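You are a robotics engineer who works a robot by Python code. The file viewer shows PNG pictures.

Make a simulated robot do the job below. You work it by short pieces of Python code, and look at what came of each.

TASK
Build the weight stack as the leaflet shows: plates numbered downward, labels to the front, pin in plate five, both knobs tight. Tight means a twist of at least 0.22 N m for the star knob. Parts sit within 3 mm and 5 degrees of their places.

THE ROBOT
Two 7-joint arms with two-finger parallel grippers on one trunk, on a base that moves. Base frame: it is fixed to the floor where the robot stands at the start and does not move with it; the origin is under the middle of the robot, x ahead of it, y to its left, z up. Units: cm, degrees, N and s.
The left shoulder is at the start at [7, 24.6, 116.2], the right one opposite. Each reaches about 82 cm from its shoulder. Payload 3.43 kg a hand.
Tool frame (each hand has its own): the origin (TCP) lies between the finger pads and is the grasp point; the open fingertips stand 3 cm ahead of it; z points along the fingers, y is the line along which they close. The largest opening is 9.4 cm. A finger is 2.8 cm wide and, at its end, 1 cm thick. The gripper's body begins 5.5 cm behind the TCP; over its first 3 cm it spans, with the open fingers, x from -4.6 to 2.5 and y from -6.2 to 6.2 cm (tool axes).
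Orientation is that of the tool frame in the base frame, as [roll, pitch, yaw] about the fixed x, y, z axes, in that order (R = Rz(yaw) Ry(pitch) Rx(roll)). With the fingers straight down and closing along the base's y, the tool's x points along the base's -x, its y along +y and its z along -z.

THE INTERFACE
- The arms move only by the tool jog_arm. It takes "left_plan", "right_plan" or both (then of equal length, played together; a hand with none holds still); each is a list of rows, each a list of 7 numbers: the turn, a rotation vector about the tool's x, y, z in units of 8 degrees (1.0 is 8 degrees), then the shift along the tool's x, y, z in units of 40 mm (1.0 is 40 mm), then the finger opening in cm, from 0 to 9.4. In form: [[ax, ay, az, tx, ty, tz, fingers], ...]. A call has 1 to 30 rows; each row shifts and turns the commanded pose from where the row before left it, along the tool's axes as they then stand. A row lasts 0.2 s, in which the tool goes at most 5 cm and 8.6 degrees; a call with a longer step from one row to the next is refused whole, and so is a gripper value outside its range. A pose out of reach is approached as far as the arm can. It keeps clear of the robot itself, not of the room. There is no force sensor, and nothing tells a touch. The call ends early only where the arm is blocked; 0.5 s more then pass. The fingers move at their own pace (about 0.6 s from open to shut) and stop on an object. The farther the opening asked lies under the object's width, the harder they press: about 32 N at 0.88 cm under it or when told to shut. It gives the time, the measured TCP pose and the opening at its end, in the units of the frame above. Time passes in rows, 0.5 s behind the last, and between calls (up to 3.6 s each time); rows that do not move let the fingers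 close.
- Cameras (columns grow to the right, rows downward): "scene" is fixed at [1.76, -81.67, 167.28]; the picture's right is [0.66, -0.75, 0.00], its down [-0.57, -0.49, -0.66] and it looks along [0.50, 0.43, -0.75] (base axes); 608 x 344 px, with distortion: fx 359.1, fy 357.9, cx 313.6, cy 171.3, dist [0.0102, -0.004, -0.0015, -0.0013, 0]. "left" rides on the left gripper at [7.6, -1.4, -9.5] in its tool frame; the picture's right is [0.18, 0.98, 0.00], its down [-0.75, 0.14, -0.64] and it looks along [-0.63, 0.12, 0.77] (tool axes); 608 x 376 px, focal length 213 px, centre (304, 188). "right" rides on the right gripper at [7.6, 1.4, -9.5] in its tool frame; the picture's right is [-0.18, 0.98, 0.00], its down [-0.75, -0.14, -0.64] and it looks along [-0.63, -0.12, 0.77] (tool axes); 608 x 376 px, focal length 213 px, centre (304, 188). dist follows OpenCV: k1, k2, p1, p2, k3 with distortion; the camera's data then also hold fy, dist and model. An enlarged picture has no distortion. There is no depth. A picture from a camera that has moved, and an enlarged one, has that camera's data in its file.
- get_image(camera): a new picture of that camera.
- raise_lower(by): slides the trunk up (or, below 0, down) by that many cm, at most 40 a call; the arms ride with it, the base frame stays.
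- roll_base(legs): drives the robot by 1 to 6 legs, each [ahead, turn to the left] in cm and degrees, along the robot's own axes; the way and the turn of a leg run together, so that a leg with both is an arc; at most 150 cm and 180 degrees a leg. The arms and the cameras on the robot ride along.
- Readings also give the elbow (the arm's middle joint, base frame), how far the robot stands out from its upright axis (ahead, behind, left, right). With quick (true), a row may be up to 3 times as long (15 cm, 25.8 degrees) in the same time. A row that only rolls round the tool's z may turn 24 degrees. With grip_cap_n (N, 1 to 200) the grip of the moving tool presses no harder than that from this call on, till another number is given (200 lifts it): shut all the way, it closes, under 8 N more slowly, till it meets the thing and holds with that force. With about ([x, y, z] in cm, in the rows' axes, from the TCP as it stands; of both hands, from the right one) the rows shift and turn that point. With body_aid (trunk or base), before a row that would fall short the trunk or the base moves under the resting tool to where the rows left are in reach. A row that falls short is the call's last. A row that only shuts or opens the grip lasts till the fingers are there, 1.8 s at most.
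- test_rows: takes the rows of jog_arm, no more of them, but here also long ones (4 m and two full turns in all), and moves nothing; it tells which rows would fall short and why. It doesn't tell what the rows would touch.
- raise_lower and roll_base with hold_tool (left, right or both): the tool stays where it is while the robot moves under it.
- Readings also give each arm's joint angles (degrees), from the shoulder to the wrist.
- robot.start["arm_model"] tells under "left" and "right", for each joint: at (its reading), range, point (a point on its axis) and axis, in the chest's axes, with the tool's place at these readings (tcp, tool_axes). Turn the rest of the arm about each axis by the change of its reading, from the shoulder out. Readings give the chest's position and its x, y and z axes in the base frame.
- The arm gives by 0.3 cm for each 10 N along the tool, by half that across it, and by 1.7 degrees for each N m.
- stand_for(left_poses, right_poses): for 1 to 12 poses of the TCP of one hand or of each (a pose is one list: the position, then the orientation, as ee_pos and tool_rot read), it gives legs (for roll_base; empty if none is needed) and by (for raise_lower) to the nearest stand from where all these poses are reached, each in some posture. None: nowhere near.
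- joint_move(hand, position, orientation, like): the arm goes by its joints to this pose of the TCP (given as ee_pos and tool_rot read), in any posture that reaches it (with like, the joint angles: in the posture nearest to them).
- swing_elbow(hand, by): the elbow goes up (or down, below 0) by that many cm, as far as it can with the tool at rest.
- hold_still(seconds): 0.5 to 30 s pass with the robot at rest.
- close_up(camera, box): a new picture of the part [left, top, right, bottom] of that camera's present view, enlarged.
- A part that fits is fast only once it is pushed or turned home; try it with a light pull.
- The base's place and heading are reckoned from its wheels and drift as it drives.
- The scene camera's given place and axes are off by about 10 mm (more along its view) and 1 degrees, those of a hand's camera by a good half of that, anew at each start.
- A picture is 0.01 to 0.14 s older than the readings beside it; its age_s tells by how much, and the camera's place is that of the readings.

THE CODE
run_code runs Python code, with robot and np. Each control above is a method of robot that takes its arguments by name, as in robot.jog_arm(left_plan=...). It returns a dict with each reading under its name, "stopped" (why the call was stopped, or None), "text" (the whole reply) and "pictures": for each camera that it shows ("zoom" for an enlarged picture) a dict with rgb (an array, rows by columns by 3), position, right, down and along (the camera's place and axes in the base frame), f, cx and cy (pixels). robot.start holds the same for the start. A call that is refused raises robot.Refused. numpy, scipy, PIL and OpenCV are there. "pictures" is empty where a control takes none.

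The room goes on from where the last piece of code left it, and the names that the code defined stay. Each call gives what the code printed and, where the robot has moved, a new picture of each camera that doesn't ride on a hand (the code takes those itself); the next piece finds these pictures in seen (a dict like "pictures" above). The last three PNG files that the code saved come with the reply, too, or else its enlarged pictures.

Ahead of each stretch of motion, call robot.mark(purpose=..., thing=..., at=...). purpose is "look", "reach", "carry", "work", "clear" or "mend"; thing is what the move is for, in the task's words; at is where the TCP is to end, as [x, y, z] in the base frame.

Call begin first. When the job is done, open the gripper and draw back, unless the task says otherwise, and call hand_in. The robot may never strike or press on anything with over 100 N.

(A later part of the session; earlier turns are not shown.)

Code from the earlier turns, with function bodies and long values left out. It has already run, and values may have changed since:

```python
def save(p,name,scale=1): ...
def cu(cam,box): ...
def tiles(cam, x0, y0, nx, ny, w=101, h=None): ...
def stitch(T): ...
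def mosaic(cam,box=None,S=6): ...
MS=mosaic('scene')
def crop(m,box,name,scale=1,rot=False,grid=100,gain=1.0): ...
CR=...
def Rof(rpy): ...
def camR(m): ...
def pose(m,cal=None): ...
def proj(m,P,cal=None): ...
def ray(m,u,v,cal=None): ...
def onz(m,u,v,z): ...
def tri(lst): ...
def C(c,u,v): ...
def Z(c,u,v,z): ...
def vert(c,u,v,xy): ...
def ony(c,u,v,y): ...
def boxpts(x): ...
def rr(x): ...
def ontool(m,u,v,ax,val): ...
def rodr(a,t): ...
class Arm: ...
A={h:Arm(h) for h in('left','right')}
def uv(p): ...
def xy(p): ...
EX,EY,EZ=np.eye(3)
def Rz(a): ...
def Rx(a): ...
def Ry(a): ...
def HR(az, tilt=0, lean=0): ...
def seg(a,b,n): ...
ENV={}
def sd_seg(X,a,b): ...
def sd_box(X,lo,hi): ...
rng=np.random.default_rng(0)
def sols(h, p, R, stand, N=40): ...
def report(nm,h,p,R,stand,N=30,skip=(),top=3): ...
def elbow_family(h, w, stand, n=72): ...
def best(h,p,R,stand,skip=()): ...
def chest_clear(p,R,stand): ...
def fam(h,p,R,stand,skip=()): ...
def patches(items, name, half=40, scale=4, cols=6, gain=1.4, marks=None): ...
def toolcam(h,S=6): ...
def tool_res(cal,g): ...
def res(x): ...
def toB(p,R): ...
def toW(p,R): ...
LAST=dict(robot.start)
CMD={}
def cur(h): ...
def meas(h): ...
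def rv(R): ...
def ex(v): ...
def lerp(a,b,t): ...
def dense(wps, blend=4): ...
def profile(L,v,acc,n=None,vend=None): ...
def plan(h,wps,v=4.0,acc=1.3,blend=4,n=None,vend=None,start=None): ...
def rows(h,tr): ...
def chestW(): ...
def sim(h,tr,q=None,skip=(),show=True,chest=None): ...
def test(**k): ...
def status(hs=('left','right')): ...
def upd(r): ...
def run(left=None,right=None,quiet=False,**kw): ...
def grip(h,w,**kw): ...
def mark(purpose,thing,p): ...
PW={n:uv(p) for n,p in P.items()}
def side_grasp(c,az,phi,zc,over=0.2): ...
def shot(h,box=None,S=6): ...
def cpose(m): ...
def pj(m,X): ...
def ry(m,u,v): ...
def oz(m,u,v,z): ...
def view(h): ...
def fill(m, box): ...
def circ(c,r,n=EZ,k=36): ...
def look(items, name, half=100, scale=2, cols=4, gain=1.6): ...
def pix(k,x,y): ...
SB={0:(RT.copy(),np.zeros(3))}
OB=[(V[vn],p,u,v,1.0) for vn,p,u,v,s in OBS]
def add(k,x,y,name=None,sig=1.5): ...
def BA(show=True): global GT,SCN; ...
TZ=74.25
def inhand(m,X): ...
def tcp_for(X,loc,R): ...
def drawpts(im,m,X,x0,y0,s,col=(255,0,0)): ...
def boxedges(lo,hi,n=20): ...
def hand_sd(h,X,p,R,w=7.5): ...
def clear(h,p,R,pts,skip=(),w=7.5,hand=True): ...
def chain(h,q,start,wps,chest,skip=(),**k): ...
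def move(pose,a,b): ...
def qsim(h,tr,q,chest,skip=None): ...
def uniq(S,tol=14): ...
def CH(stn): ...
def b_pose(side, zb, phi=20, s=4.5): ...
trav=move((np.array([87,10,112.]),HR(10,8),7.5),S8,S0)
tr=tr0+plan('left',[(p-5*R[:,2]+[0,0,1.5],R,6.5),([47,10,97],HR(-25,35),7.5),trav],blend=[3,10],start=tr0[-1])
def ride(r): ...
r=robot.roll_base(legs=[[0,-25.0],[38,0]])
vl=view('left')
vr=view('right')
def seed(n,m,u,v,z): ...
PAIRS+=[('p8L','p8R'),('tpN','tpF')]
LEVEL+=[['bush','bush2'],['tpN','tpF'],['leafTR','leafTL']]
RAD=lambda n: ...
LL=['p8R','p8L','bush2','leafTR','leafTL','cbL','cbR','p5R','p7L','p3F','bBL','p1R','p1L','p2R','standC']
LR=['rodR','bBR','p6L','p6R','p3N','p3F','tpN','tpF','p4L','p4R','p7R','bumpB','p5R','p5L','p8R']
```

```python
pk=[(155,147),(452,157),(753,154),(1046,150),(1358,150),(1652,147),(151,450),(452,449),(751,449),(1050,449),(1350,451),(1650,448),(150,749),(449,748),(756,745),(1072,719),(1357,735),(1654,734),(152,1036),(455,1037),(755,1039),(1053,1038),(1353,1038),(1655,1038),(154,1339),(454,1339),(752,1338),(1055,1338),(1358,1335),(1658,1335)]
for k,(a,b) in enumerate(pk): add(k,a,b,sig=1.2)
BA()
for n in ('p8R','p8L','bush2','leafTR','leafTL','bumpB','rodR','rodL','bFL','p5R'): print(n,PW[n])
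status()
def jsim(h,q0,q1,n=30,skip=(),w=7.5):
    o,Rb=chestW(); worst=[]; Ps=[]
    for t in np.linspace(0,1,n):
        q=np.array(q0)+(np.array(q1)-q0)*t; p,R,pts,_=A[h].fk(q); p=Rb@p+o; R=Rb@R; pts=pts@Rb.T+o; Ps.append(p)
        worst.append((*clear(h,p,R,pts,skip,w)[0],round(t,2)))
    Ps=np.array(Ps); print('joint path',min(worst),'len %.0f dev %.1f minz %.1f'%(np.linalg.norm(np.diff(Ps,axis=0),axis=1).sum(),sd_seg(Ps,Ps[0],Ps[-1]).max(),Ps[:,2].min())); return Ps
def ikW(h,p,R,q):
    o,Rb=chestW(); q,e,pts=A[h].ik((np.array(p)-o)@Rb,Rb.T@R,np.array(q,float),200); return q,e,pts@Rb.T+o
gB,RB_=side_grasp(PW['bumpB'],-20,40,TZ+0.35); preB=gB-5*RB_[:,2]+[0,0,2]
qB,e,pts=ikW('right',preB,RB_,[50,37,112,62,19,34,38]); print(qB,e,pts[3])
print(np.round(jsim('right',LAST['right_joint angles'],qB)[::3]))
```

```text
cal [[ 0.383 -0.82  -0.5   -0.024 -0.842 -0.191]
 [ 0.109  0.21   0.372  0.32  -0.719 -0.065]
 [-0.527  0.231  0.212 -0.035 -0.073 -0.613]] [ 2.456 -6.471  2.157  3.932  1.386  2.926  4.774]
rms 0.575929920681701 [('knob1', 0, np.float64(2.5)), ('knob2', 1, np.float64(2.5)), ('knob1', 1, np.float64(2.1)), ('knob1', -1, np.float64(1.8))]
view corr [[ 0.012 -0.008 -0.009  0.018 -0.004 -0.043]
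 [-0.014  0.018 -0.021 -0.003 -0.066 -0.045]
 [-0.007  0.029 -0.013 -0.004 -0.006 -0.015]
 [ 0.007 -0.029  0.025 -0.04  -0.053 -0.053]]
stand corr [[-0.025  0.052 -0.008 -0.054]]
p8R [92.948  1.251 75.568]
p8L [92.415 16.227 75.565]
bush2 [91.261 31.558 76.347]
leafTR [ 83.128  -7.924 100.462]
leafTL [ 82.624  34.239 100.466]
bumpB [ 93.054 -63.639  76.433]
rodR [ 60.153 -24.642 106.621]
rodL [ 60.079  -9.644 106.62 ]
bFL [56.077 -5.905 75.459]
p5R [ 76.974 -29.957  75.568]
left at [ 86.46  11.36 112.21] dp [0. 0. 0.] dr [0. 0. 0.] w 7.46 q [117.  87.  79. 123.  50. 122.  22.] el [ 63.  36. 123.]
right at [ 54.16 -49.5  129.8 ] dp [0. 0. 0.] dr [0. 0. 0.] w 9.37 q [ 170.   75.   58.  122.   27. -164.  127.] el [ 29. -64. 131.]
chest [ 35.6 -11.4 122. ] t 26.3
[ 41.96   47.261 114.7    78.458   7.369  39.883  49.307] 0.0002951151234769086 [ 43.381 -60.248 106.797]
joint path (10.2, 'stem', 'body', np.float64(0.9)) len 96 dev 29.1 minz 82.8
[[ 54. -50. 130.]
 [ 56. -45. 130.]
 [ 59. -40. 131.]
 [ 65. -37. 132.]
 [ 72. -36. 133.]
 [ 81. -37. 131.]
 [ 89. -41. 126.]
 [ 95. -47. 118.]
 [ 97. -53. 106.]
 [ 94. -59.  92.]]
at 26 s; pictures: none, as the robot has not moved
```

```python
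ch=chestW(); q0=np.array(LAST['right_joint angles']); out=[]
hi,Rh=side_grasp(PW['rodR'],95,40,108.2); lo,_=side_grasp(PW['rodR'],95,40,75.6)
def jdev(h,q0,q1):
    Ps=np.array([A[h].fk(q0+(q1-q0)*t)[0] for t in np.linspace(0,1,15)]); return sd_seg(Ps,Ps[0],Ps[-1]).max(),np.linalg.norm(np.diff(Ps,axis=0),axis=1).sum()
for pos in ([80,-60,104],[84,-62,104],[76,-58,106]):
  for az,tilt in ((-20,50),(-20,65),(-10,35)):
    for seedq in ([50,50,110,100,10,50,50],[80,60,90,100,20,50,70]):
        q1,e,pts=ikW('right',pos,HR(az,tilt),seedq)
        if e>0.05: continue
        dv,ln=jdev('right',q0,q1)
        tr=plan('right',[(preB,RB_),(gB,),(gB+[-3,0,22],HR(-10,50)),([66,-42,113],HR(55,50)),(hi,Rh),(lo,),b_pose(-1,97),b_pose(-1,77.6)],start=(np.array(pos,float),HR(az,tilt),7),v=5,acc=5,blend=[1,.1,6,6,.1,.1,.1])
        q2,mm,cl,jm=qsim('right',tr,q1,ch)
        print(pos,az,tilt,np.round(q1),'dev %.0f len %.0f'%(dv,ln),round(mm),jm,np.round(q2))
```

```text
[80, -60, 104] -20 50 [ 58.  76. 114. 119.  22.  64.  41.] dev 24 len 81 6 4 [  31.   51.   95.  102.  121.   49. -125.]
[80, -60, 104] -20 50 [ 86.  77.  84. 119.  25.  60.  47.] dev 23 len 78 6 4 [  49.   50.   74.  102.  142.   42. -135.]
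[80, -60, 104] -20 65 [ 47.  79. 118. 123.  -2.  54.  62.] dev 22 len 71 6 4 [  31.   51.   95.  102.  121.   49. -125.]
[80, -60, 104] -20 65 [ 77.  80.  85. 123.  -3.  53.  69.] dev 21 len 69 6 4 [  50.   50.   73.  102.  143.   42. -136.]
[80, -60, 104] -10 35 [ 69.  73. 110. 111.  46.  72.  13.] dev 27 len 90 6 4 [  32.   51.   94.  102.  122.   49. -125.]
[80, -60, 104] -10 35 [ 95.  74.  80. 111.  52.  65.  18.] dev 26 len 88 6 4 [  49.   50.   75.  102.  141.   42. -135.]
[84, -62, 104] -20 50 [ 61.  69. 113. 109.  25.  63.  35.] dev 26 len 85 6 4 [  31.   51.   96.  102.  121.   49. -125.]
[84, -62, 104] -20 50 [ 87.  71.  84. 109.  29.  56.  45.] dev 25 len 82 6 4 [  48.   50.   75.  102.  141.   42. -135.]
[84, -62, 104] -20 65 [ 50.  72. 117. 113.   3.  51.  57.] dev 23 len 76 6 4 [  31.   51.   95.  102.  121.   49. -125.]
[84, -62, 104] -20 65 [ 78.  74.  86. 113.   2.  49.  68.] dev 22 len 72 6 4 [  50.   50.   73.  102.  142.   42. -136.]
[84, -62, 104] -10 35 [ 72.  66. 107.  99.  48.  71.   8.] dev 29 len 94 6 4 [  33.   51.   94.  102.  122.   49. -125.]
[84, -62, 104] -10 35 [96. 67. 79. 99. 57. 62. 14.] dev 28 len 91 6 4 [  49.   50.   75.  102.  141.   42. -135.]
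[76, -58, 106] -20 50 [ 57.  84. 116. 130.  23.  67.  43.] dev 23 len 77 6 4 [  32.   51.   95.  102.  121.   49. -125.]
[76, -58, 106] -20 50 [ 88.  84.  85. 130.  24.  65.  47.] dev 23 len 75 6 4 [  50.   50.   73.  102.  143.   42. -136.]
[76, -58, 106] -20 65 [ 46.  87. 118. 133.  -3.  57.  65.] dev 21 len 67 6 4 [  31.   51.   95.  102.  121.   49. -125.]
[76, -58, 106] -20 65 [ 79.  87.  85. 133.  -3.  57.  67.] dev 21 len 66 6 4 [  51.   50.   72.  102.  144.   42. -136.]
[76, -58, 106] -10 35 [ 68.  80. 113. 121.  46.  75.  16.] dev 26 len 86 6 4 [  32.   51.   94.  102.  122.   49. -125.]
[76, -58, 106] -10 35 [ 96.  81.  83. 121.  50.  70.  19.] dev 25 len 85 6 4 [  49.   50.   74.  102.  141.   42. -135.]
at 26 s; pictures: none, as the robot has not moved
```

```python
def qtrack(h,tr,q,chest,sub=2):
    o,Rb=chest; a=A[h]; Q=[np.array(q,float)]; prev=None; em=0
    for s_ in tr:
        for t in (np.linspace(0,1,sub+1)[1:] if prev is not None else [1]):
            p,R,_=lerp(prev,s_,t) if prev is not None else s_
            q,e,pts=a.ik((p-o)@Rb,Rb.T@R,q,8); em=max(em,e); Q.append(q)
        prev=s_
    return np.array(Q),em
p0,R0=cur('right'); out=[]
for k in range(70):
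    az=rng.uniform(-60,110); tilt=rng.uniform(30,100); roll=rng.uniform(-120,120)
    Rm=HR(az,tilt)@Rz(roll); f=rng.uniform(0.3,0.6); pm=p0+(preB-p0)*f+[0,0,6]
    tot=np.linalg.norm(rv(R0.T@Rm))+np.linalg.norm(rv(Rm.T@RB_))
    if tot>235: continue
    tr=plan('right',[(pm,Rm),(preB,RB_,5.6)],blend=12)
    Q,em=qtrack('right',tr,q0,ch)
    out.append((np.abs(np.diff(Q,axis=0)).sum(),em,round(tot),len(tr),np.round(Q[-1]),np.abs(np.diff(Q,axis=0)).max().round(),(pm,Rm)))
for k in range(200):
    Rm=lerp((p0,R0,0),(preB,RB_,0),0.5)[1]@ex(rng.normal(0,35,3)) if k%2 else HR(rng.uniform(30,110),rng.uniform(0,70))@ex(rng.normal(0,25,3))
    f=rng.uniform(0.3,0.6); pm=p0+(preB-p0)*f+[0,0,6]; tot=np.linalg.norm(rv(R0.T@Rm))+np.linalg.norm(rv(Rm.T@RB_))
    if tot>225: continue
    tr=plan('right',[(pm,Rm),(preB,RB_,5.6)],blend=12); Q,em=qtrack('right',tr,q0,ch)
    out.append((np.abs(np.diff(Q,axis=0)).sum(),em,round(tot),len(tr),np.round(Q[-1]),np.abs(np.diff(Q,axis=0)).max().round(),(pm,Rm)))
out.sort(key=lambda t:t[0])
for o in out[:14]: print(round(o[0]),round(o[1],2),*o[2:6])
```

```text
499 0.01 223 33 [ 89.  40.  42.  78.   0.  31. 111.] 6.0
500 0.01 195 30 [ 86.  42.  47.  78.   2.  31. 106.] 5.0
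501 0.01 205 31 [81. 45. 56. 78.  4. 32. 96.] 5.0
504 0.01 213 32 [ 86.  42.  48.  78.   2.  32. 104.] 5.0
508 0.01 196 30 [ 93.  36.  34.  78.  -2.  30. 121.] 5.0
514 0.01 203 31 [80. 45. 57. 78.  4. 32. 95.] 5.0
520 0.01 208 31 [ 98.  26.  19.  78.  -9.  30. 143.] 6.0
522 0.01 204 31 [ 99.  23.  16.  78. -10.  30. 148.] 6.0
523 0.0 200 30 [81. 45. 56. 78.  4. 32. 96.] 4.0
523 0.01 195 30 [ 94.  34.  30.  78.  -4.  30. 126.] 5.0
545 0.01 187 29 [ 93.  36.  33.  78.  -2.  30. 122.] 5.0
545 0.01 195 30 [ 99.  24.  17.  78. -10.  30. 146.] 6.0
549 0.01 188 29 [ 97.  29.  23.  78.  -7.  30. 136.] 5.0
553 0.0 212 32 [ 99.  24.  16.  78. -10.  30. 148.] 7.0
at 26 s; pictures: none, as the robot has not moved
```

```python
for i in (2,5,8):
    o=out[i]; tr=plan('right',[(gB,),(gB+[-3,0,22],HR(-10,50)),([66,-42,113],HR(55,50)),(hi,Rh),(lo,),b_pose(-1,97),b_pose(-1,77.6)],start=(preB,RB_,7),v=5,acc=5,blend=[.1,6,6,.1,.1,.1])
    q2,mm,cl,jm=qsim('right',tr,o[4],ch); print(i,mm,jm,np.round(q2))
pm,Rm=out[8][6]; tr=plan('right',[(pm,Rm,7.5),(preB,RB_,5.6)],blend=12)
Q,em=qtrack('right',tr,q0,ch); print(np.round(Q[::6])); sim('right',tr); test(right=tr)
```

```text
2 -9 -1 [170. -23.  -8. 140. 103. -99.  58.]
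5 -9 -1 [170. -23.  -8. 140. 103. -99.  58.]
8 -9 -1 [170. -23.  -8. 140. 103. -99.  58.]
[[ 170.   75.   58.  122.   27. -164.  127.]
 [ 148.   76.   64.  116.    9. -146.  113.]
 [ 129.   70.   62.   99.    1. -128.   96.]
 [ 115.   64.   60.   83.    4. -114.   87.]
 [ 108.   66.   58.   81.    1.  -94.   86.]
 [ 104.   69.   57.   84.   -4.  -70.   86.]
 [ 100.   70.   54.   89.   -8.  -45.   87.]
 [  95.   67.   53.   91.   -8.  -19.   89.]
 [  89.   61.   54.   90.   -6.    5.   90.]
 [  83.   50.   55.   83.   -1.   26.   95.]]
right rows 30 err 0.01 lim 2 q [82. 45. 54. 78.  3. 32. 97.] el [ 50. -61. 117.] [(12.14, 'stem', 'body2', 29), (12.22, 'stem', 'wrist', 29), (12.27, 'stem', 'body', 29), (12.4, 'stem', 'fing', 19)]
every row is in reach
at 26 s; pictures: scene
```

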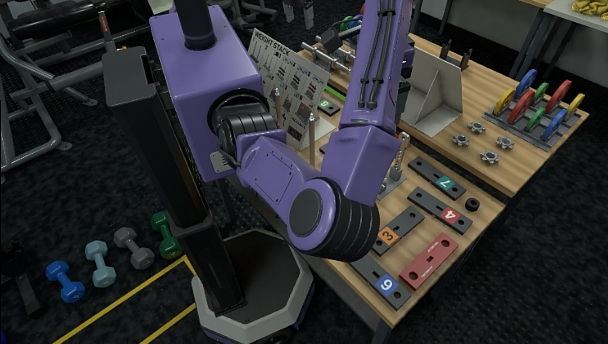

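```python
qpre=Q[-1]
for azp in (95,105):
  hi,Rh=side_grasp(PW['rodR'],azp,40,108.2); lo,_=side_grasp(PW['rodR'],azp,40,75.6)
  for w1,w2 in ((([88,-58,97],HR(20,50)),([74,-38,112],HR(85,50))),(([88,-58,97],HR(35,50)),([72,-38,112],HR(100,50))),(([85,-60,92],HR(30,50)),([66,-42,108],HR(100,50)))):
    tr=plan('right',[(gB,),(gB+[0,0,5],),w1,w2,(hi+[0,0,1.5],Rh),(hi,),(lo,),b_pose(-1,97),b_pose(-1,77.6)],start=(preB,RB_,7),v=4,acc=4,blend=[.1,3,8,8,1,.1,.1,.1])
    q2,mm,cl,jm=qsim('right',tr,qpre,ch,skip=()); print(azp,round(mm),jm,round(cl,1),np.round(q2))
```

```text
95 7 4 1.5 [ 67.  44.  51. 102.  12. -39.  44.]
95 7 4 1.5 [ 63.  46.  57. 102.   4. -39.  51.]
95 7 4 1.5 [ 59.  47.  61. 102.  -2. -39.  55.]
105 18 1 1.5 [ 69.  43.  49. 102.  14. -39.  43.]
105 18 4 1.5 [ 65.  45.  54. 102.   6. -39.  49.]
105 18 4 1.5 [ 62.  47.  58. 102.   1. -39.  53.]
at 26 s; pictures: none, as the robot has not moved
```

```python
tr=plan('right',[(pm,Rm,7.5),(preB,RB_,5.6)],blend=12)
mark('reach','bumper',gB); run(right=tr)
v4=view('right'); v4['st']=1; save(dict(rgb=v4['small']),'b.png',2)
L=['bumpB','p7R','p4R','p7L']
look([(v4,n,PW[n],[.85,1.0,1.8] if n=='bumpB' else 1.03) for n in L],'a.png',half=130,scale=1.7)
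```

```text
right at [ 88.26 -61.87  82.75] dp [-0.07  0.05 -0.07] dr [ 0.35  0.19 -0.04] w 5.62 q [82. 45. 55. 79.  4. 32. 96.] el [ 49. -61. 117.]
chest [ 35.7 -11.5 121.9] t 32.8
at 33 s; pictures: scene, b.png, a.png
```

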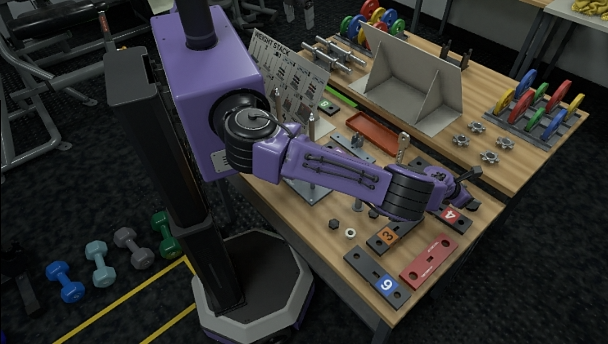

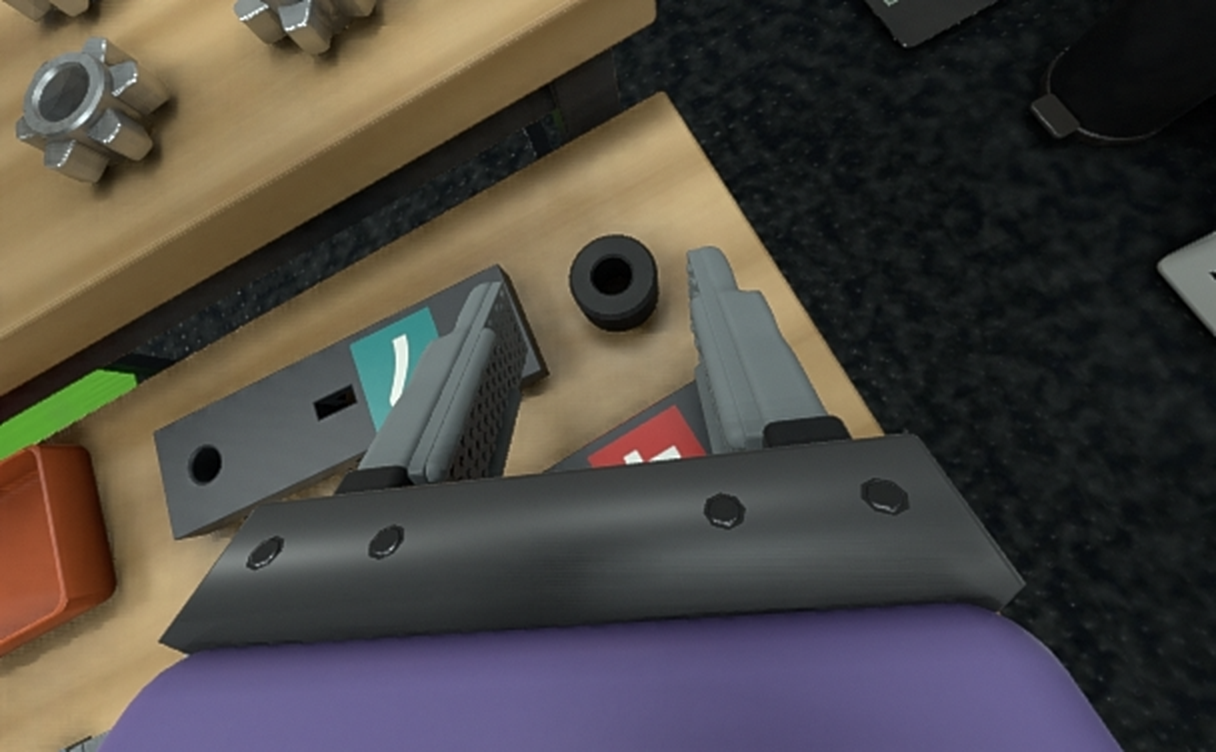

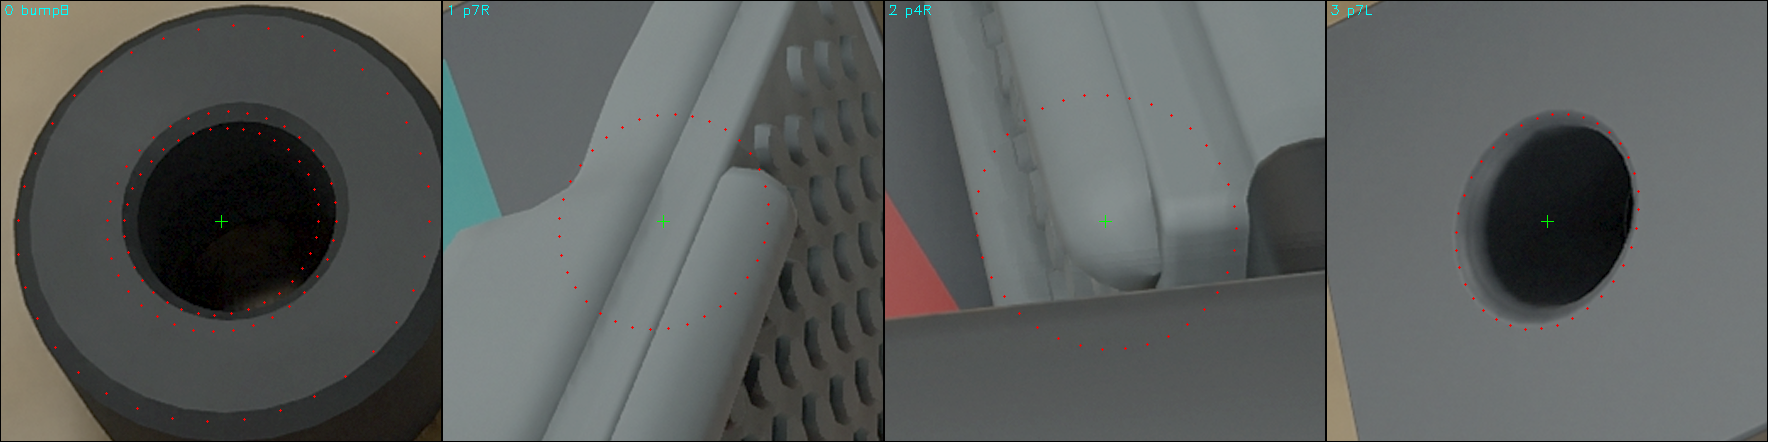

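```python
add(0,235,211); add(3,1545,217); BA(); print(PW['bumpB'])
def plate_pts(a,b,z,L=20,Wd=5.75):
    c=(PW[a]+PW[b])/2; d=PW[a]-PW[b]; d[2]=0; d/=np.linalg.norm(d); n=np.cross(EZ,d)
    return np.array([[*(c+d*s+n*t)[:2],z] for s in np.linspace(-L/2,L/2,41) for t in np.linspace(-Wd/2,Wd/2,13)])
TZ=74.22
gB,RB_=side_grasp(PW['bumpB'],-20,40,TZ+0.35)
tr=plan('right',[(gB+[0,0,1.5]-0.8*RB_[:,2],RB_,5.2),(gB,RB_,5.2)],v=2.2,acc=0.9,blend=1)
X=np.vstack([plate_pts('p7L','p7R',75.6),plate_pts('p4L','p4R',75.6)])
print([round(min(v.min() for v in hand_sd('right',X,p,R,w).values()),2) for p,R,w in tr])
```

```text
cal [[ 0.382 -0.843 -0.522 -0.032 -0.841 -0.203]
 [ 0.099  0.213  0.366  0.328 -0.716 -0.065]
 [-0.535  0.226  0.207 -0.037 -0.067 -0.621]] [ 2.46  -6.484  2.151  3.921  1.384  2.907  4.769]
rms 0.5778253397663816 [('knob1', 0, np.float64(2.5)), ('knob2', 1, np.float64(2.5)), ('knob1', 1, np.float64(2.1)), ('knob1', -1, np.float64(1.8))]
view corr [[-0.008  0.018 -0.012 -0.005 -0.067 -0.036]
 [-0.002  0.001 -0.008 -0.026 -0.007 -0.025]
 [-0.006 -0.046  0.041 -0.058 -0.049 -0.079]
 [ 0.008  0.045 -0.042 -0.029  0.01   0.014]]
stand corr [[-0.    -0.043  0.006 -0.028]]
[ 93.079 -63.663  76.43 ]
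[np.float64(3.87), np.float64(3.05), np.float64(1.94), np.float64(1.03), np.float64(0.74), np.float64(0.62)]
at 33 s; pictures: none, as the robot has not moved
```

```python
run(right=tr); grip('right',0)
vg=view('right'); look([(vg,'bumpB',PW['bumpB'],[.85,1.0,1.8])],'a.png',half=260,scale=1.5)
```

```text
right at [ 91.95 -63.05  77.42] dp [-0.    0.2  -0.15] dr [ 0.13  0.17 -0.04] w 5.26 q [ 71.  33.  59.  56.   6.  22. 101.] el [ 53. -57. 112.]
chest [ 35.7 -11.4 121.9] t 34.6
right at [ 91.95 -63.05  77.41] dp [-0.    0.2  -0.16] dr [ 0.07  0.19 -0.12] w 3.87 q [ 71.  33.  59.  55.   6.  22. 101.] el [ 53. -57. 112.]
chest [ 35.7 -11.4 121.9] t 35.6
at 36 s; pictures: scene, a.png
```

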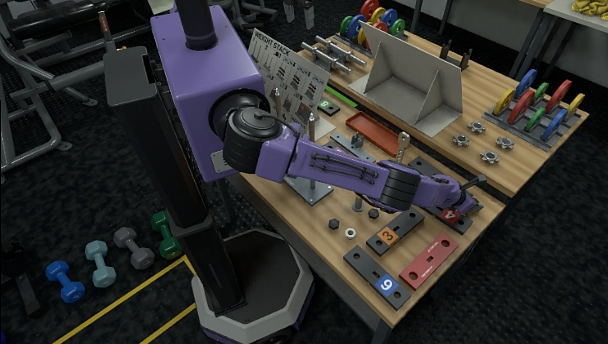

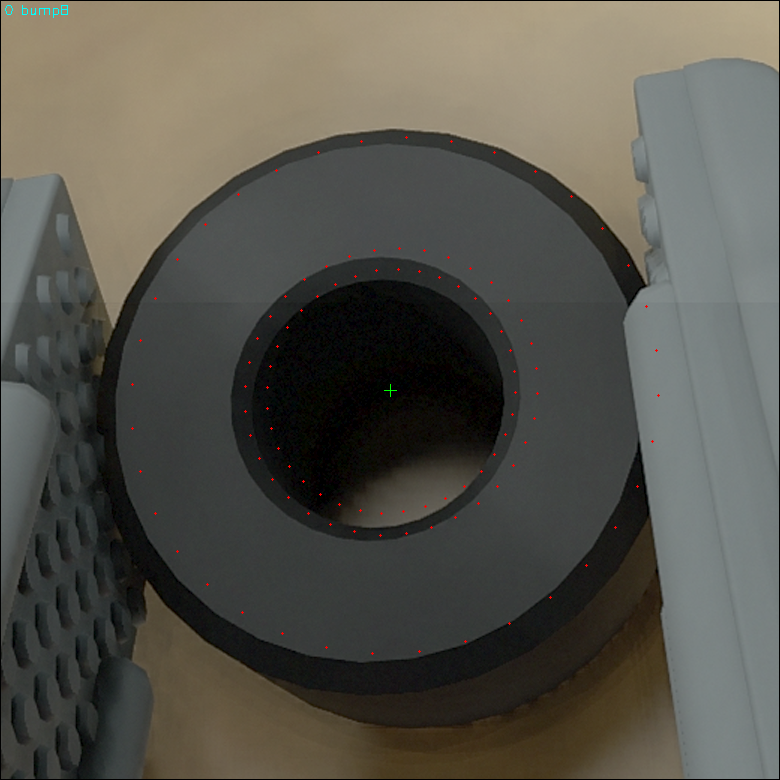

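```python
hB=inhand(vg,oz(*pix(0,375.5,399),PW['bumpB'][2])); print(hB)
Rh=HR(103,50); hov=tcp_for([*PW['rodR'][:2],106.63+2.25+1.0],hB,Rh); lo=tcp_for([*PW['rodR'][:2],75.25+2.3],hB,Rh)
tr=plan('right',[(gB+[0,0,5],),([88,-58,98],HR(35,50)),([72,-38,113],HR(98,50)),(hov+[0.5,-1,1.5],Rh),(hov,)],blend=[3,8,8,1.2])
q=sim('right',tr); sim('right',plan('right',[(lo,)],start=tr[-1]),q,skip=('rodR',)); test(right=tr)
mark('carry','bumper',lo); run(right=tr)
v5=view('right'); v5['st']=1; Xb=v5['T'][0]+v5['T'][1]@hB
look([(v5,'bumpB',Xb,[.85,1.0,1.8]),(v5,'rodR',PW['rodR'],.3),(v5,'rodL',PW['rodL'],.3)],'a.png',half=200,scale=1.5); save(dict(rgb=v5['small']),'b.png',2)
```

```text
[ 0.015 -0.005  1.573]
right rows 24 err 0.01 lim 8 q [148.  46.  34. 136.   9. -54.  99.] el [ 41. -60. 139.] [(1.09, 'rodR', 'fing', 23), (8.76, 'rodR', 'body', 23), (9.29, 'stem', 'fing', 12), (11.76, 'rodR', 'body2', 23)]
right rows 11 err 0.00 lim 8 q [ 85.  33.  37. 106.  -8. -29.  62.] el [ 54. -58. 117.] [(2.01, 'pin', 'body2', 10), (2.29, 'pin', 'flange', 10), (2.88, 'pin', 'wrist', 10), (4.23, 'pin', 'body', 8)]
every row is in reach
right at [ 60.11 -26.02 111.11] dp [-0.33 -0.2   0.23] dr [ 0.21 -0.02 -0.19] w 3.87 q [148.  47.  34. 137.   7. -54. 100.] el [ 41. -60. 138.]
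chest [ 35.8 -11.4 122. ] t 41.1
at 41 s; pictures: scene, a.png, b.png
```

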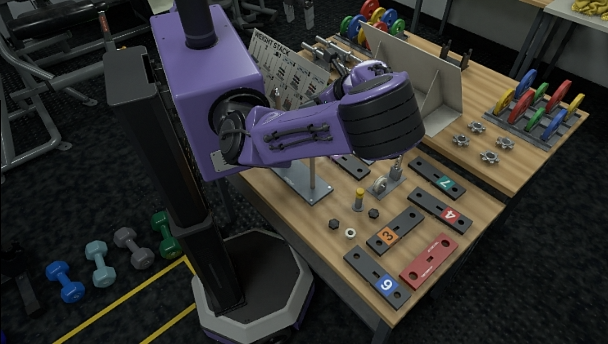

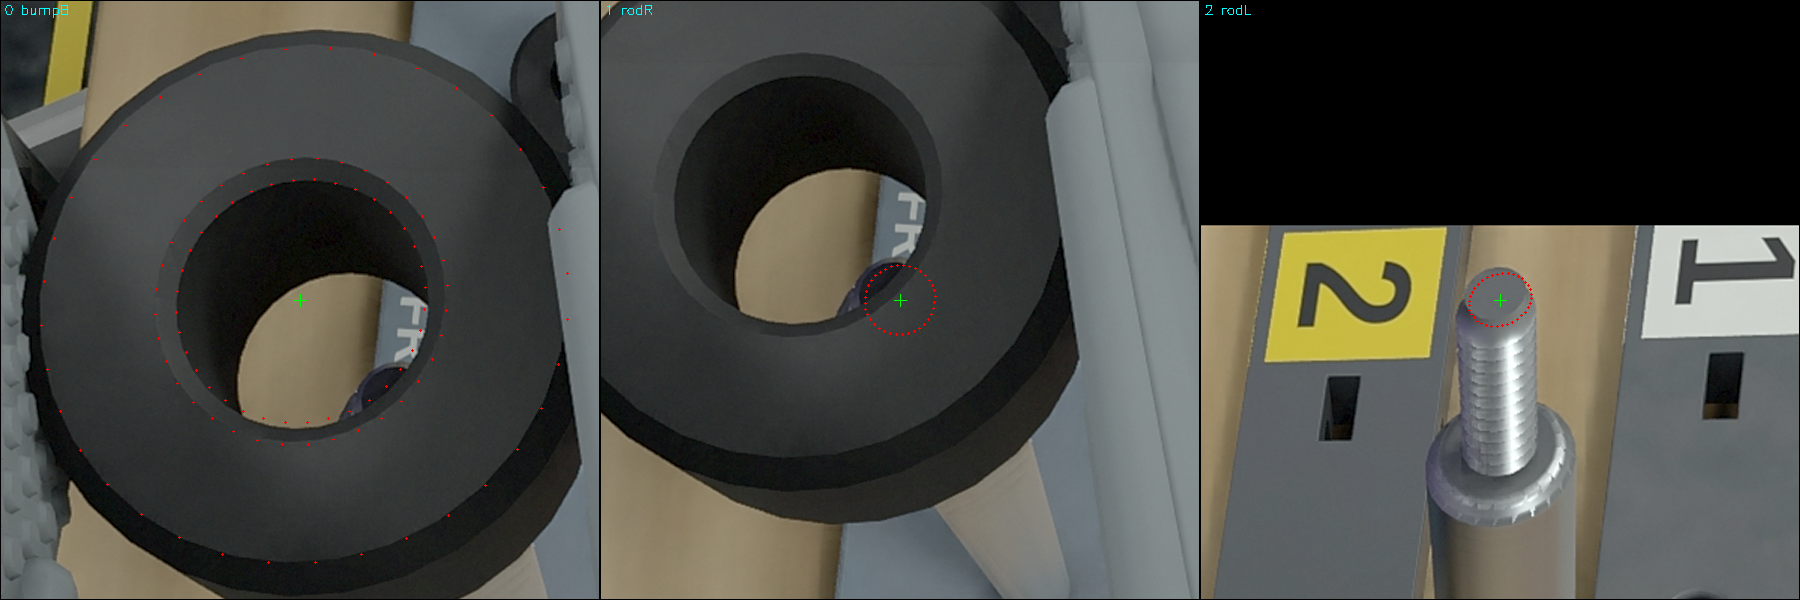

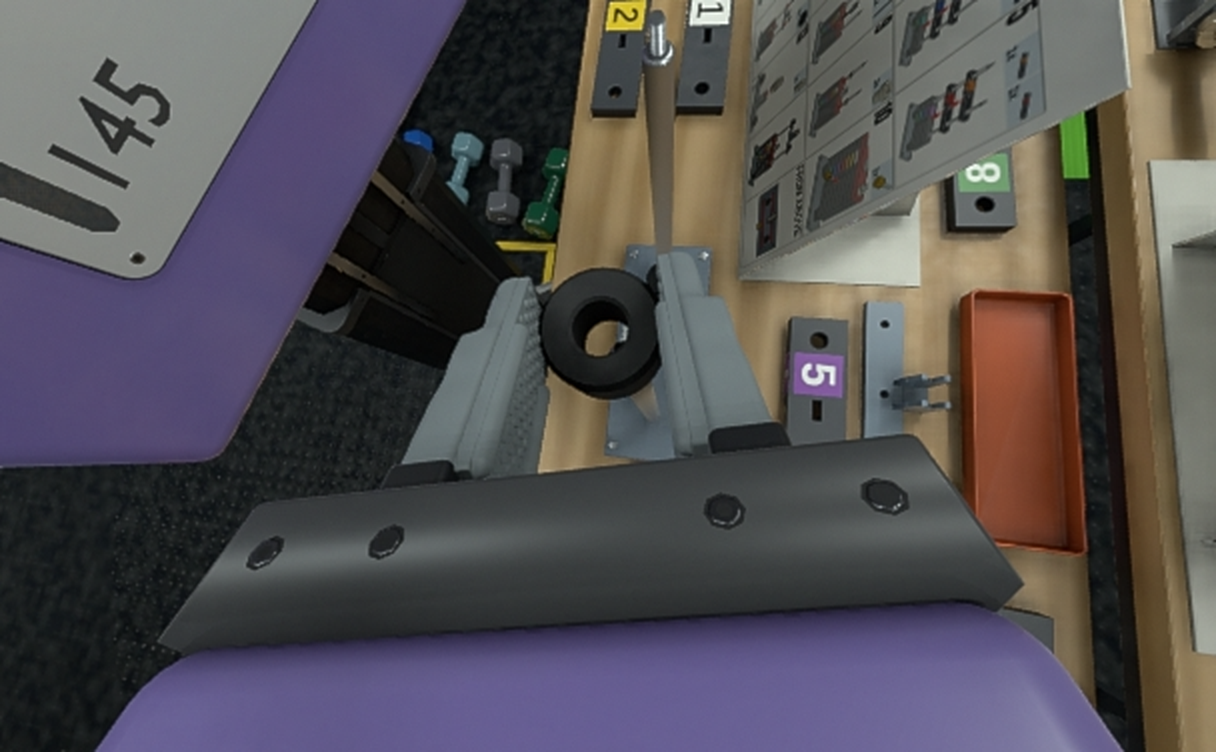

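```python
add(2,1498,296); add(1,895,296,sig=3); BA(); print(PW['rodR'],PW['rodL'])
def sync(h,T=None,gain=1.0,rgain=0.6):
    p,R=T or meas(h); c,Q=cur(h); CMD[h][:2]=toB(c+(p-c)*gain,ex(rv(R@Q.T)*rgain)@Q)
print(v5['T'][0],cur('right')[0]); sync('right',v5['T'],0.85)
hov=tcp_for([*PW['rodR'][:2],106.63+2.25+1.0],hB,Rh)
run(right=plan('right',[(hov+[0,0,-0.5],Rh),(hov+[0,0,-4.8],)],v=0.9,acc=0.5,blend=0.5))
v3=view('right'); Xb=v3['T'][0]+v3['T'][1]@hB; print(Xb)
look([(v3,'bumpB',Xb,[.85,1.0,1.8]),(v3,'rodR',PW['rodR'],.3)],'a.png',half=260,scale=1.2)
```

```text
cal [[ 0.37  -0.859 -0.544 -0.032 -0.84  -0.201]
 [ 0.112  0.211  0.338  0.324 -0.717 -0.063]
 [-0.524  0.229  0.179 -0.041 -0.068 -0.621]] [ 2.463 -6.507  2.155  3.928  1.386  2.897  4.776]
rms 0.5746239915177386 [('knob1', 0, np.float64(2.5)), ('knob2', 1, np.float64(2.5)), ('knob1', 1, np.float64(2.1)), ('knob1', -1, np.float64(1.8))]
view corr [[-0.008  0.003 -0.007 -0.025 -0.001 -0.032]
 [-0.013 -0.043  0.044 -0.056 -0.046 -0.085]
 [ 0.009  0.045 -0.04  -0.026  0.009  0.012]
 [ 0.012 -0.005 -0.007 -0.003 -0.003  0.01 ]]
stand corr [[-0.003  0.002  0.006 -0.007]]
[ 60.142 -24.631 106.66 ] [ 60.07   -9.633 106.659]
[ 60.137 -25.946 111.082] [ 60.436 -25.82  110.873]
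right at [ 60.39 -25.8  106.02] dp [-0.04  0.02 -0.06] dr [-0.21  0.02 -0.13] w 3.87 q [139.  44.  33. 136.   3. -47.  92.] el [ 44. -60. 137.]
chest [ 35.7 -11.5 122.2] t 42.9
[ 60.128 -24.606 105.005]
at 43 s; pictures: scene, a.png
```

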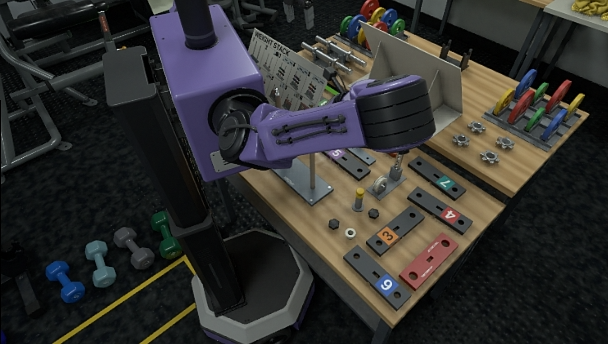

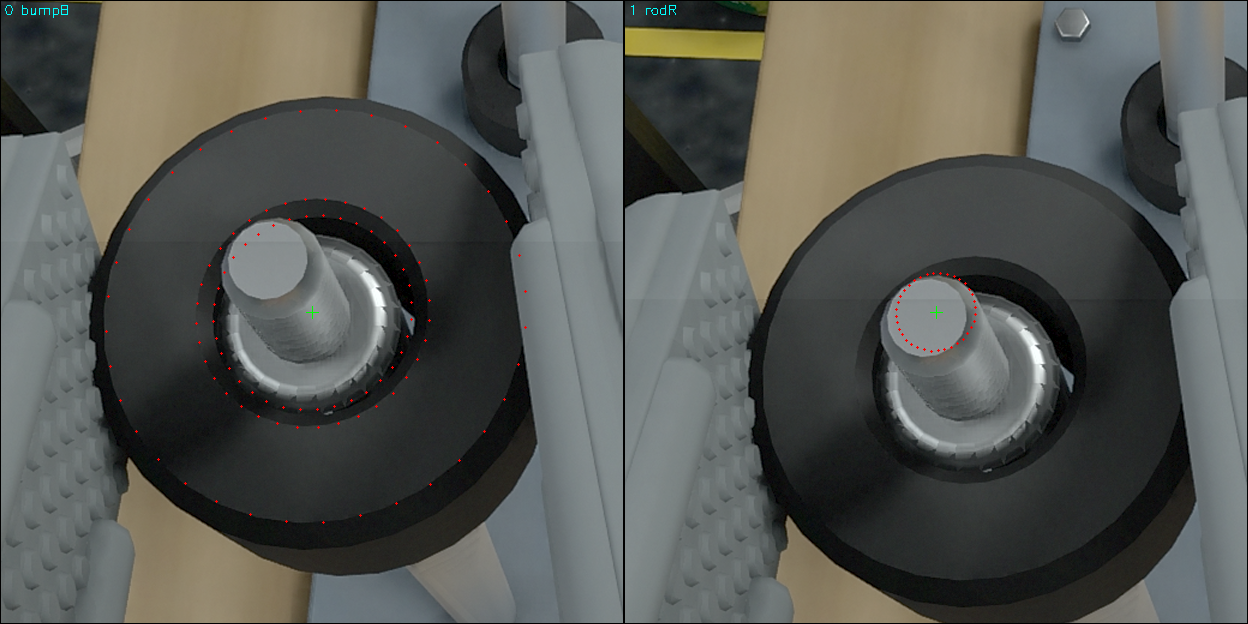

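```python
add(1,927,317,sig=2) if False else None
ENV['leaf']=(np.array([(1-t)*(np.array([68.38,-7.9,74.2])*(1-s)+np.array([68.0,34.25,74.2])*s)+t*(PW['leafTR']*(1-s)+PW['leafTL']*s)+[0.13,0,-0.07] for t in np.linspace(0,1,25) for s in np.linspace(0,1,43)]),0.2)
def swing(h,q,by):
    a=A[h]; q=np.array(q,float); p,R,pts,_=a.fk(q); z0=pts[3][2]
    for k in range(300):
        _,_,J,pts=a.jac(q); n=np.linalg.svd(J)[2][-1]; dz=a.fk(q+n*0.1)[2][3][2]-pts[3][2]
        if (pts[3][2]-z0-by)*np.sign(by)>=0 or abs(dz)<1e-4: break
        q,e,pts=a.ik(p,R,q+n*np.sign(dz*by)*1.0)
    return q
def plate_pose(lab,other):
    c=(PW[lab]+PW[other])/2; d=PW[lab]-PW[other]; return c,np.degrees(np.arctan2(d[1],d[0]))
c8,az8=plate_pose('p8R','p8L'); print(c8,az8)
g8=np.array([c8[0],c8[1],TZ+3.2]); R8=HR(az8+180)
trL=plan('left',[([92.7,9,100],HR(70),7.5),(g8+[0,0,9],R8,7.5)],blend=6)
for by in (0,3,5,7):
    q=swing('left',LAST['left_joint angles'],by) if by else LAST['left_joint angles']
    q=sim('left',trL,q,show=False); q=sim('left',plan('left',[(g8,)],start=trL[-1]),q)
    for mid in ([80,-3,114],[78,-12,114]):
        tr=plan('left',[(g8+[0,0,27],),(g8+[-3,-2,33],HR(70)),(mid,HR(-10)),([62,-17.1,113],HR(-85)),([60.1,-17.1,111],HR(-90)),([60.1,-17.1,101],)],start=(g8,R8,5.7),blend=5)
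        print('   ',qsim('left',tr,q,chestW()))
```

```text
[92.667  8.753 75.601] -87.94267642089447
left rows 5 err 0.01 lim 48 q [ 71.  59.  72.  86.  64.  65. 123.] el [ 72.  27. 116.] [(-0.1, 'leaf', 'fore', 4), (4.19, 'leaf', 'wrist', 2), (5.53, 'leaf', 'flange', 0)]
    (array([103.333,  23.387,  77.093, 136.694,  66.309,  90.592,  12.63 ]), np.float64(14.32729539862504), np.float64(6.439317110623463), 4)
    (array([102.74 ,  23.51 ,  77.461, 136.694,  65.758,  91.234,  12.397]), np.float64(14.326790244899314), np.float64(6.439274251406445), 4)
left rows 5 err 0.00 lim 44 q [ 92.  52.  41.  86.  83.  50. 128.] el [ 75.  24. 121.] [(1.59, 'leaf', 'fore', 4), (4.19, 'leaf', 'wrist', 2), (5.53, 'leaf', 'flange', 0), (5.57, 'leaf', 'body2', 0)]
    (array([126.632,  15.433,  63.628, 136.685,  89.177,  65.102,  17.793]), np.float64(14.345399848495731), np.float64(6.440288846617953), 4)
    (array([124.009,  16.644,  65.016, 136.686,  86.351,  68.012,  17.672]), np.float64(14.343554044722964), np.float64(6.440262878986331), 4)
left rows 5 err 0.00 lim 44 q [ 92.  52.  41.  86.  83.  50. 128.] el [ 75.  24. 121.] [(1.58, 'leaf', 'fore', 4), (4.19, 'leaf', 'wrist', 2), (5.53, 'leaf', 'flange', 0), (5.57, 'leaf', 'body2', 0)]
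    (array([126.605,  15.445,  63.642, 136.685,  89.148,  65.131,  17.793]), np.float64(14.345381685968334), np.float64(6.440288724633433), 4)
    (array([123.985,  16.655,  65.029, 136.686,  86.326,  68.038,  17.67 ]), np.float64(14.343536671466097), np.float64(6.440262513346688), 4)
left rows 5 err 0.00 lim 44 q [ 92.  52.  41.  86.  83.  50. 128.] el [ 75.  24. 121.] [(1.58, 'leaf', 'fore', 4), (4.19, 'leaf', 'wrist', 2), (5.53, 'leaf', 'flange', 0), (5.57, 'leaf', 'body2', 0)]
    (array([126.605,  15.445,  63.642, 136.685,  89.148,  65.131,  17.793]), np.float64(14.345381685968334), np.float64(6.440288724633433), 4)
    (array([123.985,  16.655,  65.029, 136.686,  86.326,  68.038,  17.67 ]), np.float64(14.343536671466097), np.float64(6.440262513346688), 4)
at 43 s; pictures: none, as the robot has not moved
```

```python
lo=tcp_for([*PW['rodR'][:2],75.25+2.3],hB,Rh)
trR=plan('right',[(lo+[0,0,-0.3],Rh)],v=3.0,acc=1.0,vend=0.5)
trL=plan('left',[([92.7,9,101],HR(65),7.5),(g8+[0,0,9],R8,7.5)],blend=6)
sim('right',trR,skip=('rodR',)); sim('left',trL); test(left=trL,right=trR)
mark('carry','bumper',lo); run(left=trL,right=trR)
v3=view('right'); print(v3['T'][0]+v3['T'][1]@hB)
v6=view('left'); v6['st']=1; save(dict(rgb=v6['small']),'b.png',2); save(dict(rgb=v3['small']),'c.png',2)
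look([(v6,n,PW[n],RAD(n)) for n in ('p8L','p8R','standC')],'a.png',half=130,scale=1.7)
```

```text
right rows 14 err 0.00 lim 8 q [ 84.  33.  38. 105.  -9. -29.  62.] el [ 54. -58. 117.] [(1.98, 'pin', 'body2', 13), (2.08, 'pin', 'flange', 13), (2.6, 'pin', 'wrist', 13), (3.99, 'pin', 'body', 10)]
left rows 14 err 0.00 lim 21 q [ 82.  67.  73.  97.  61.  78. 120.] el [ 71.  30. 119.] [(3.23, 'leaf', 'fing', 6), (3.43, 'leaf', 'body', 10), (3.7, 'leaf', 'body2', 10), (5.34, 'leaf', 'wrist', 13)]
every row is in reach
left at [92.98  8.86 86.27] dp [ 0.31  0.1  -0.15] dr [ 0.09  0.4  -0.07] w 7.46 q [ 84.  67.  71.  96.  62.  78. 119.] el [ 71.  30. 119.]
right at [ 60.34 -25.94  78.58] dp [-0.08 -0.13  0.33] dr [0.   0.   0.09] w 3.87 q [ 86.  33.  37. 106.  -8. -29.  62.] el [ 55. -58. 118.]
chest [ 35.6 -11.3 121.8] t 47.0
[ 60.16  -24.707  77.601]
at 47 s; pictures: scene, b.png, c.png, a.png
```

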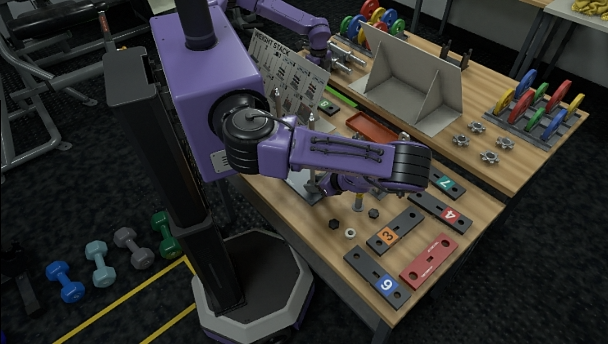

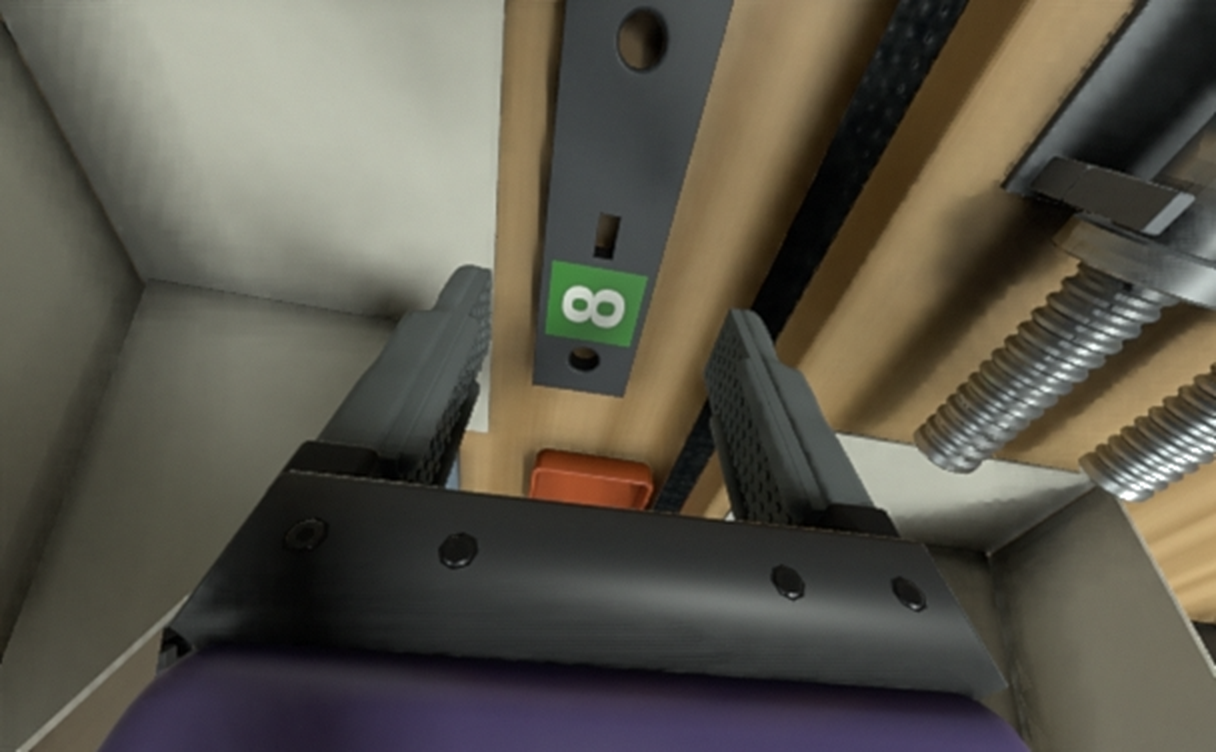

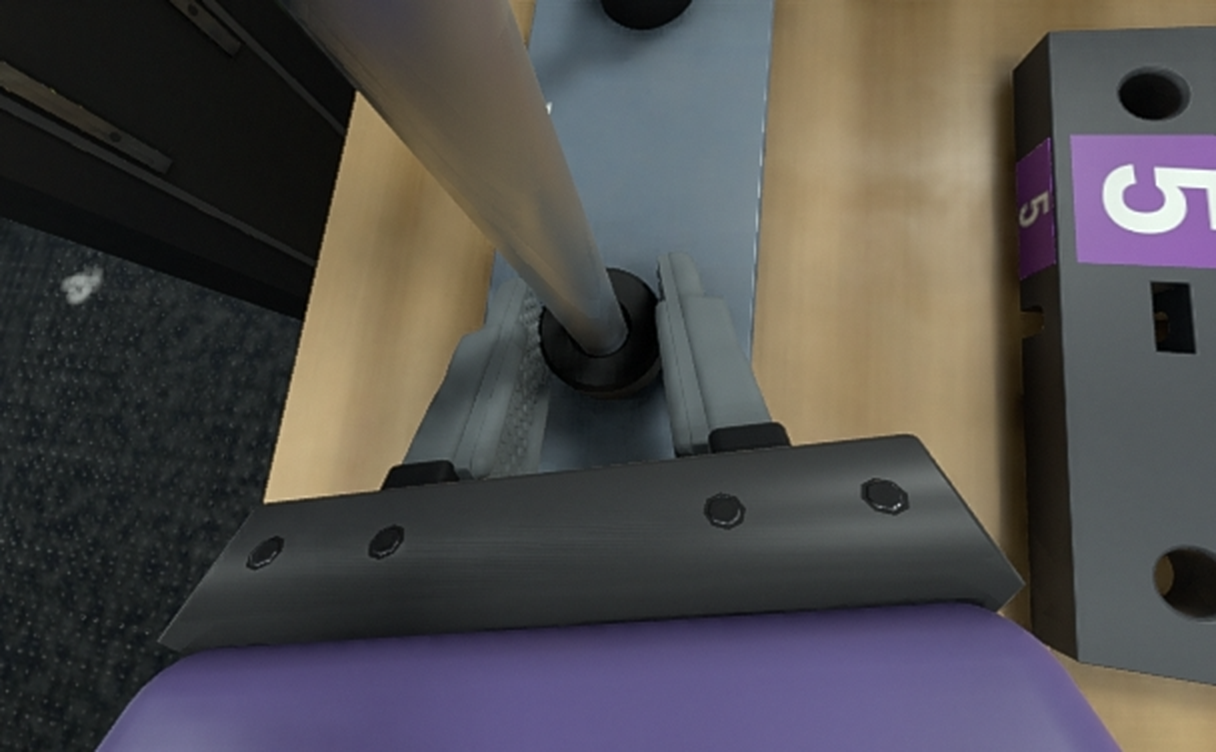

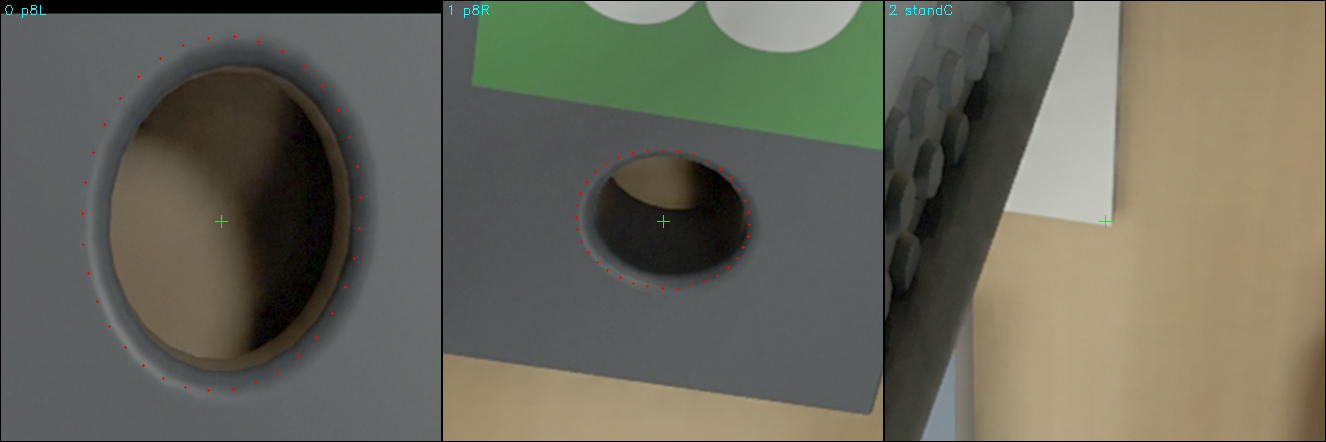

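```python
add(0,230,217); add(1,668,221); add(2,1112,225); BA()
c8,az8=plate_pose('p8R','p8L'); print(c8,az8, v6['T'][0])
sync('left',v6['T'],0.85)
g8=np.array([c8[0],c8[1],TZ+3.2]); R8=HR(az8+180)
for by in (3,5,7):
    q=swing('left',LAST['left_joint angles'],by); print(np.round(q))
    q=sim('left',plan('left',[(g8,R8)]),q)
    tr=plan('left',[(g8+[0,0,27],),(g8+[-3,-2,33],HR(70)),([78,-12,114],HR(-10)),([62,-17.1,113],HR(-85)),([60.1,-17.1,111],HR(-90)),([60.1,-17.1,100.2],)],start=(g8,R8,5.7),blend=5)
    print('   ',qsim('left',tr,q,chestW()))
```

```text
cal [[ 0.353 -0.834 -0.541 -0.023 -0.828 -0.196]
 [ 0.111  0.214  0.347  0.331 -0.732 -0.049]
 [-0.524  0.23   0.189 -0.042 -0.071 -0.613]] [ 2.462 -6.496  2.156  3.929  1.386  2.908  4.776]
rms 0.5763060208430174 [('knob1', 0, np.float64(2.5)), ('knob2', 1, np.float64(2.5)), ('knob1', 1, np.float64(2.1)), ('knob1', -1, np.float64(1.8))]
view corr [[-0.01  -0.039  0.05  -0.052 -0.052 -0.083]
 [ 0.014  0.05  -0.038 -0.024  0.007  0.009]
 [ 0.023 -0.003 -0.005 -0.001 -0.005  0.006]
 [-0.032 -0.017 -0.018  0.011  0.013 -0.038]]
stand corr [[0.011 0.015 0.005 0.002]]
[92.679  8.754 75.59 ] -87.97860792418338 [92.828  8.79  86.302]
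[ 99.  63.  51.  96.  72.  70. 122.]
left rows 5 err 0.00 lim 46 q [ 85.  55.  53.  86.  75.  57. 126.] el [ 74.  26. 119.] [(0.92, 'leaf', 'fore', 4), (4.26, 'leaf', 'wrist', 2), (5.67, 'leaf', 'flange', 1)]
    (array([115.353,  19.403,  68.93 , 136.225,  77.488,  76.533,  16.708]), np.float64(15.065506710217903), np.float64(6.591271818087918), 4)
[107.  59.  41.  96.  78.  65. 124.]
left rows 5 err 0.00 lim 45 q [ 91.  52.  43.  86.  82.  52. 127.] el [ 75.  25. 120.] [(1.43, 'leaf', 'fore', 4), (4.26, 'leaf', 'wrist', 2), (5.67, 'leaf', 'flange', 1), (5.74, 'leaf', 'body2', 0)]
    (array([122.028,  16.714,  65.183, 136.222,  84.206,  69.125,  17.884]), np.float64(15.070556412387305), np.float64(6.591496186938862), 4)
[113.  55.  31.  96.  86.  59. 125.]
left rows 5 err 0.00 lim 44 q [ 96.  49.  35.  86.  89.  47. 128.] el [ 76.  23. 122.] [(1.88, 'leaf', 'fore', 4), (4.26, 'leaf', 'wrist', 2), (5.67, 'leaf', 'flange', 1), (5.74, 'leaf', 'body2', 0)]
    (array([127.895,  13.908,  62.099, 136.22 ,  90.585,  62.547,  18.204]), np.float64(15.074709882115656), np.float64(6.591563873150079), 4)
at 47 s; pictures: none, as the robot has not moved
```

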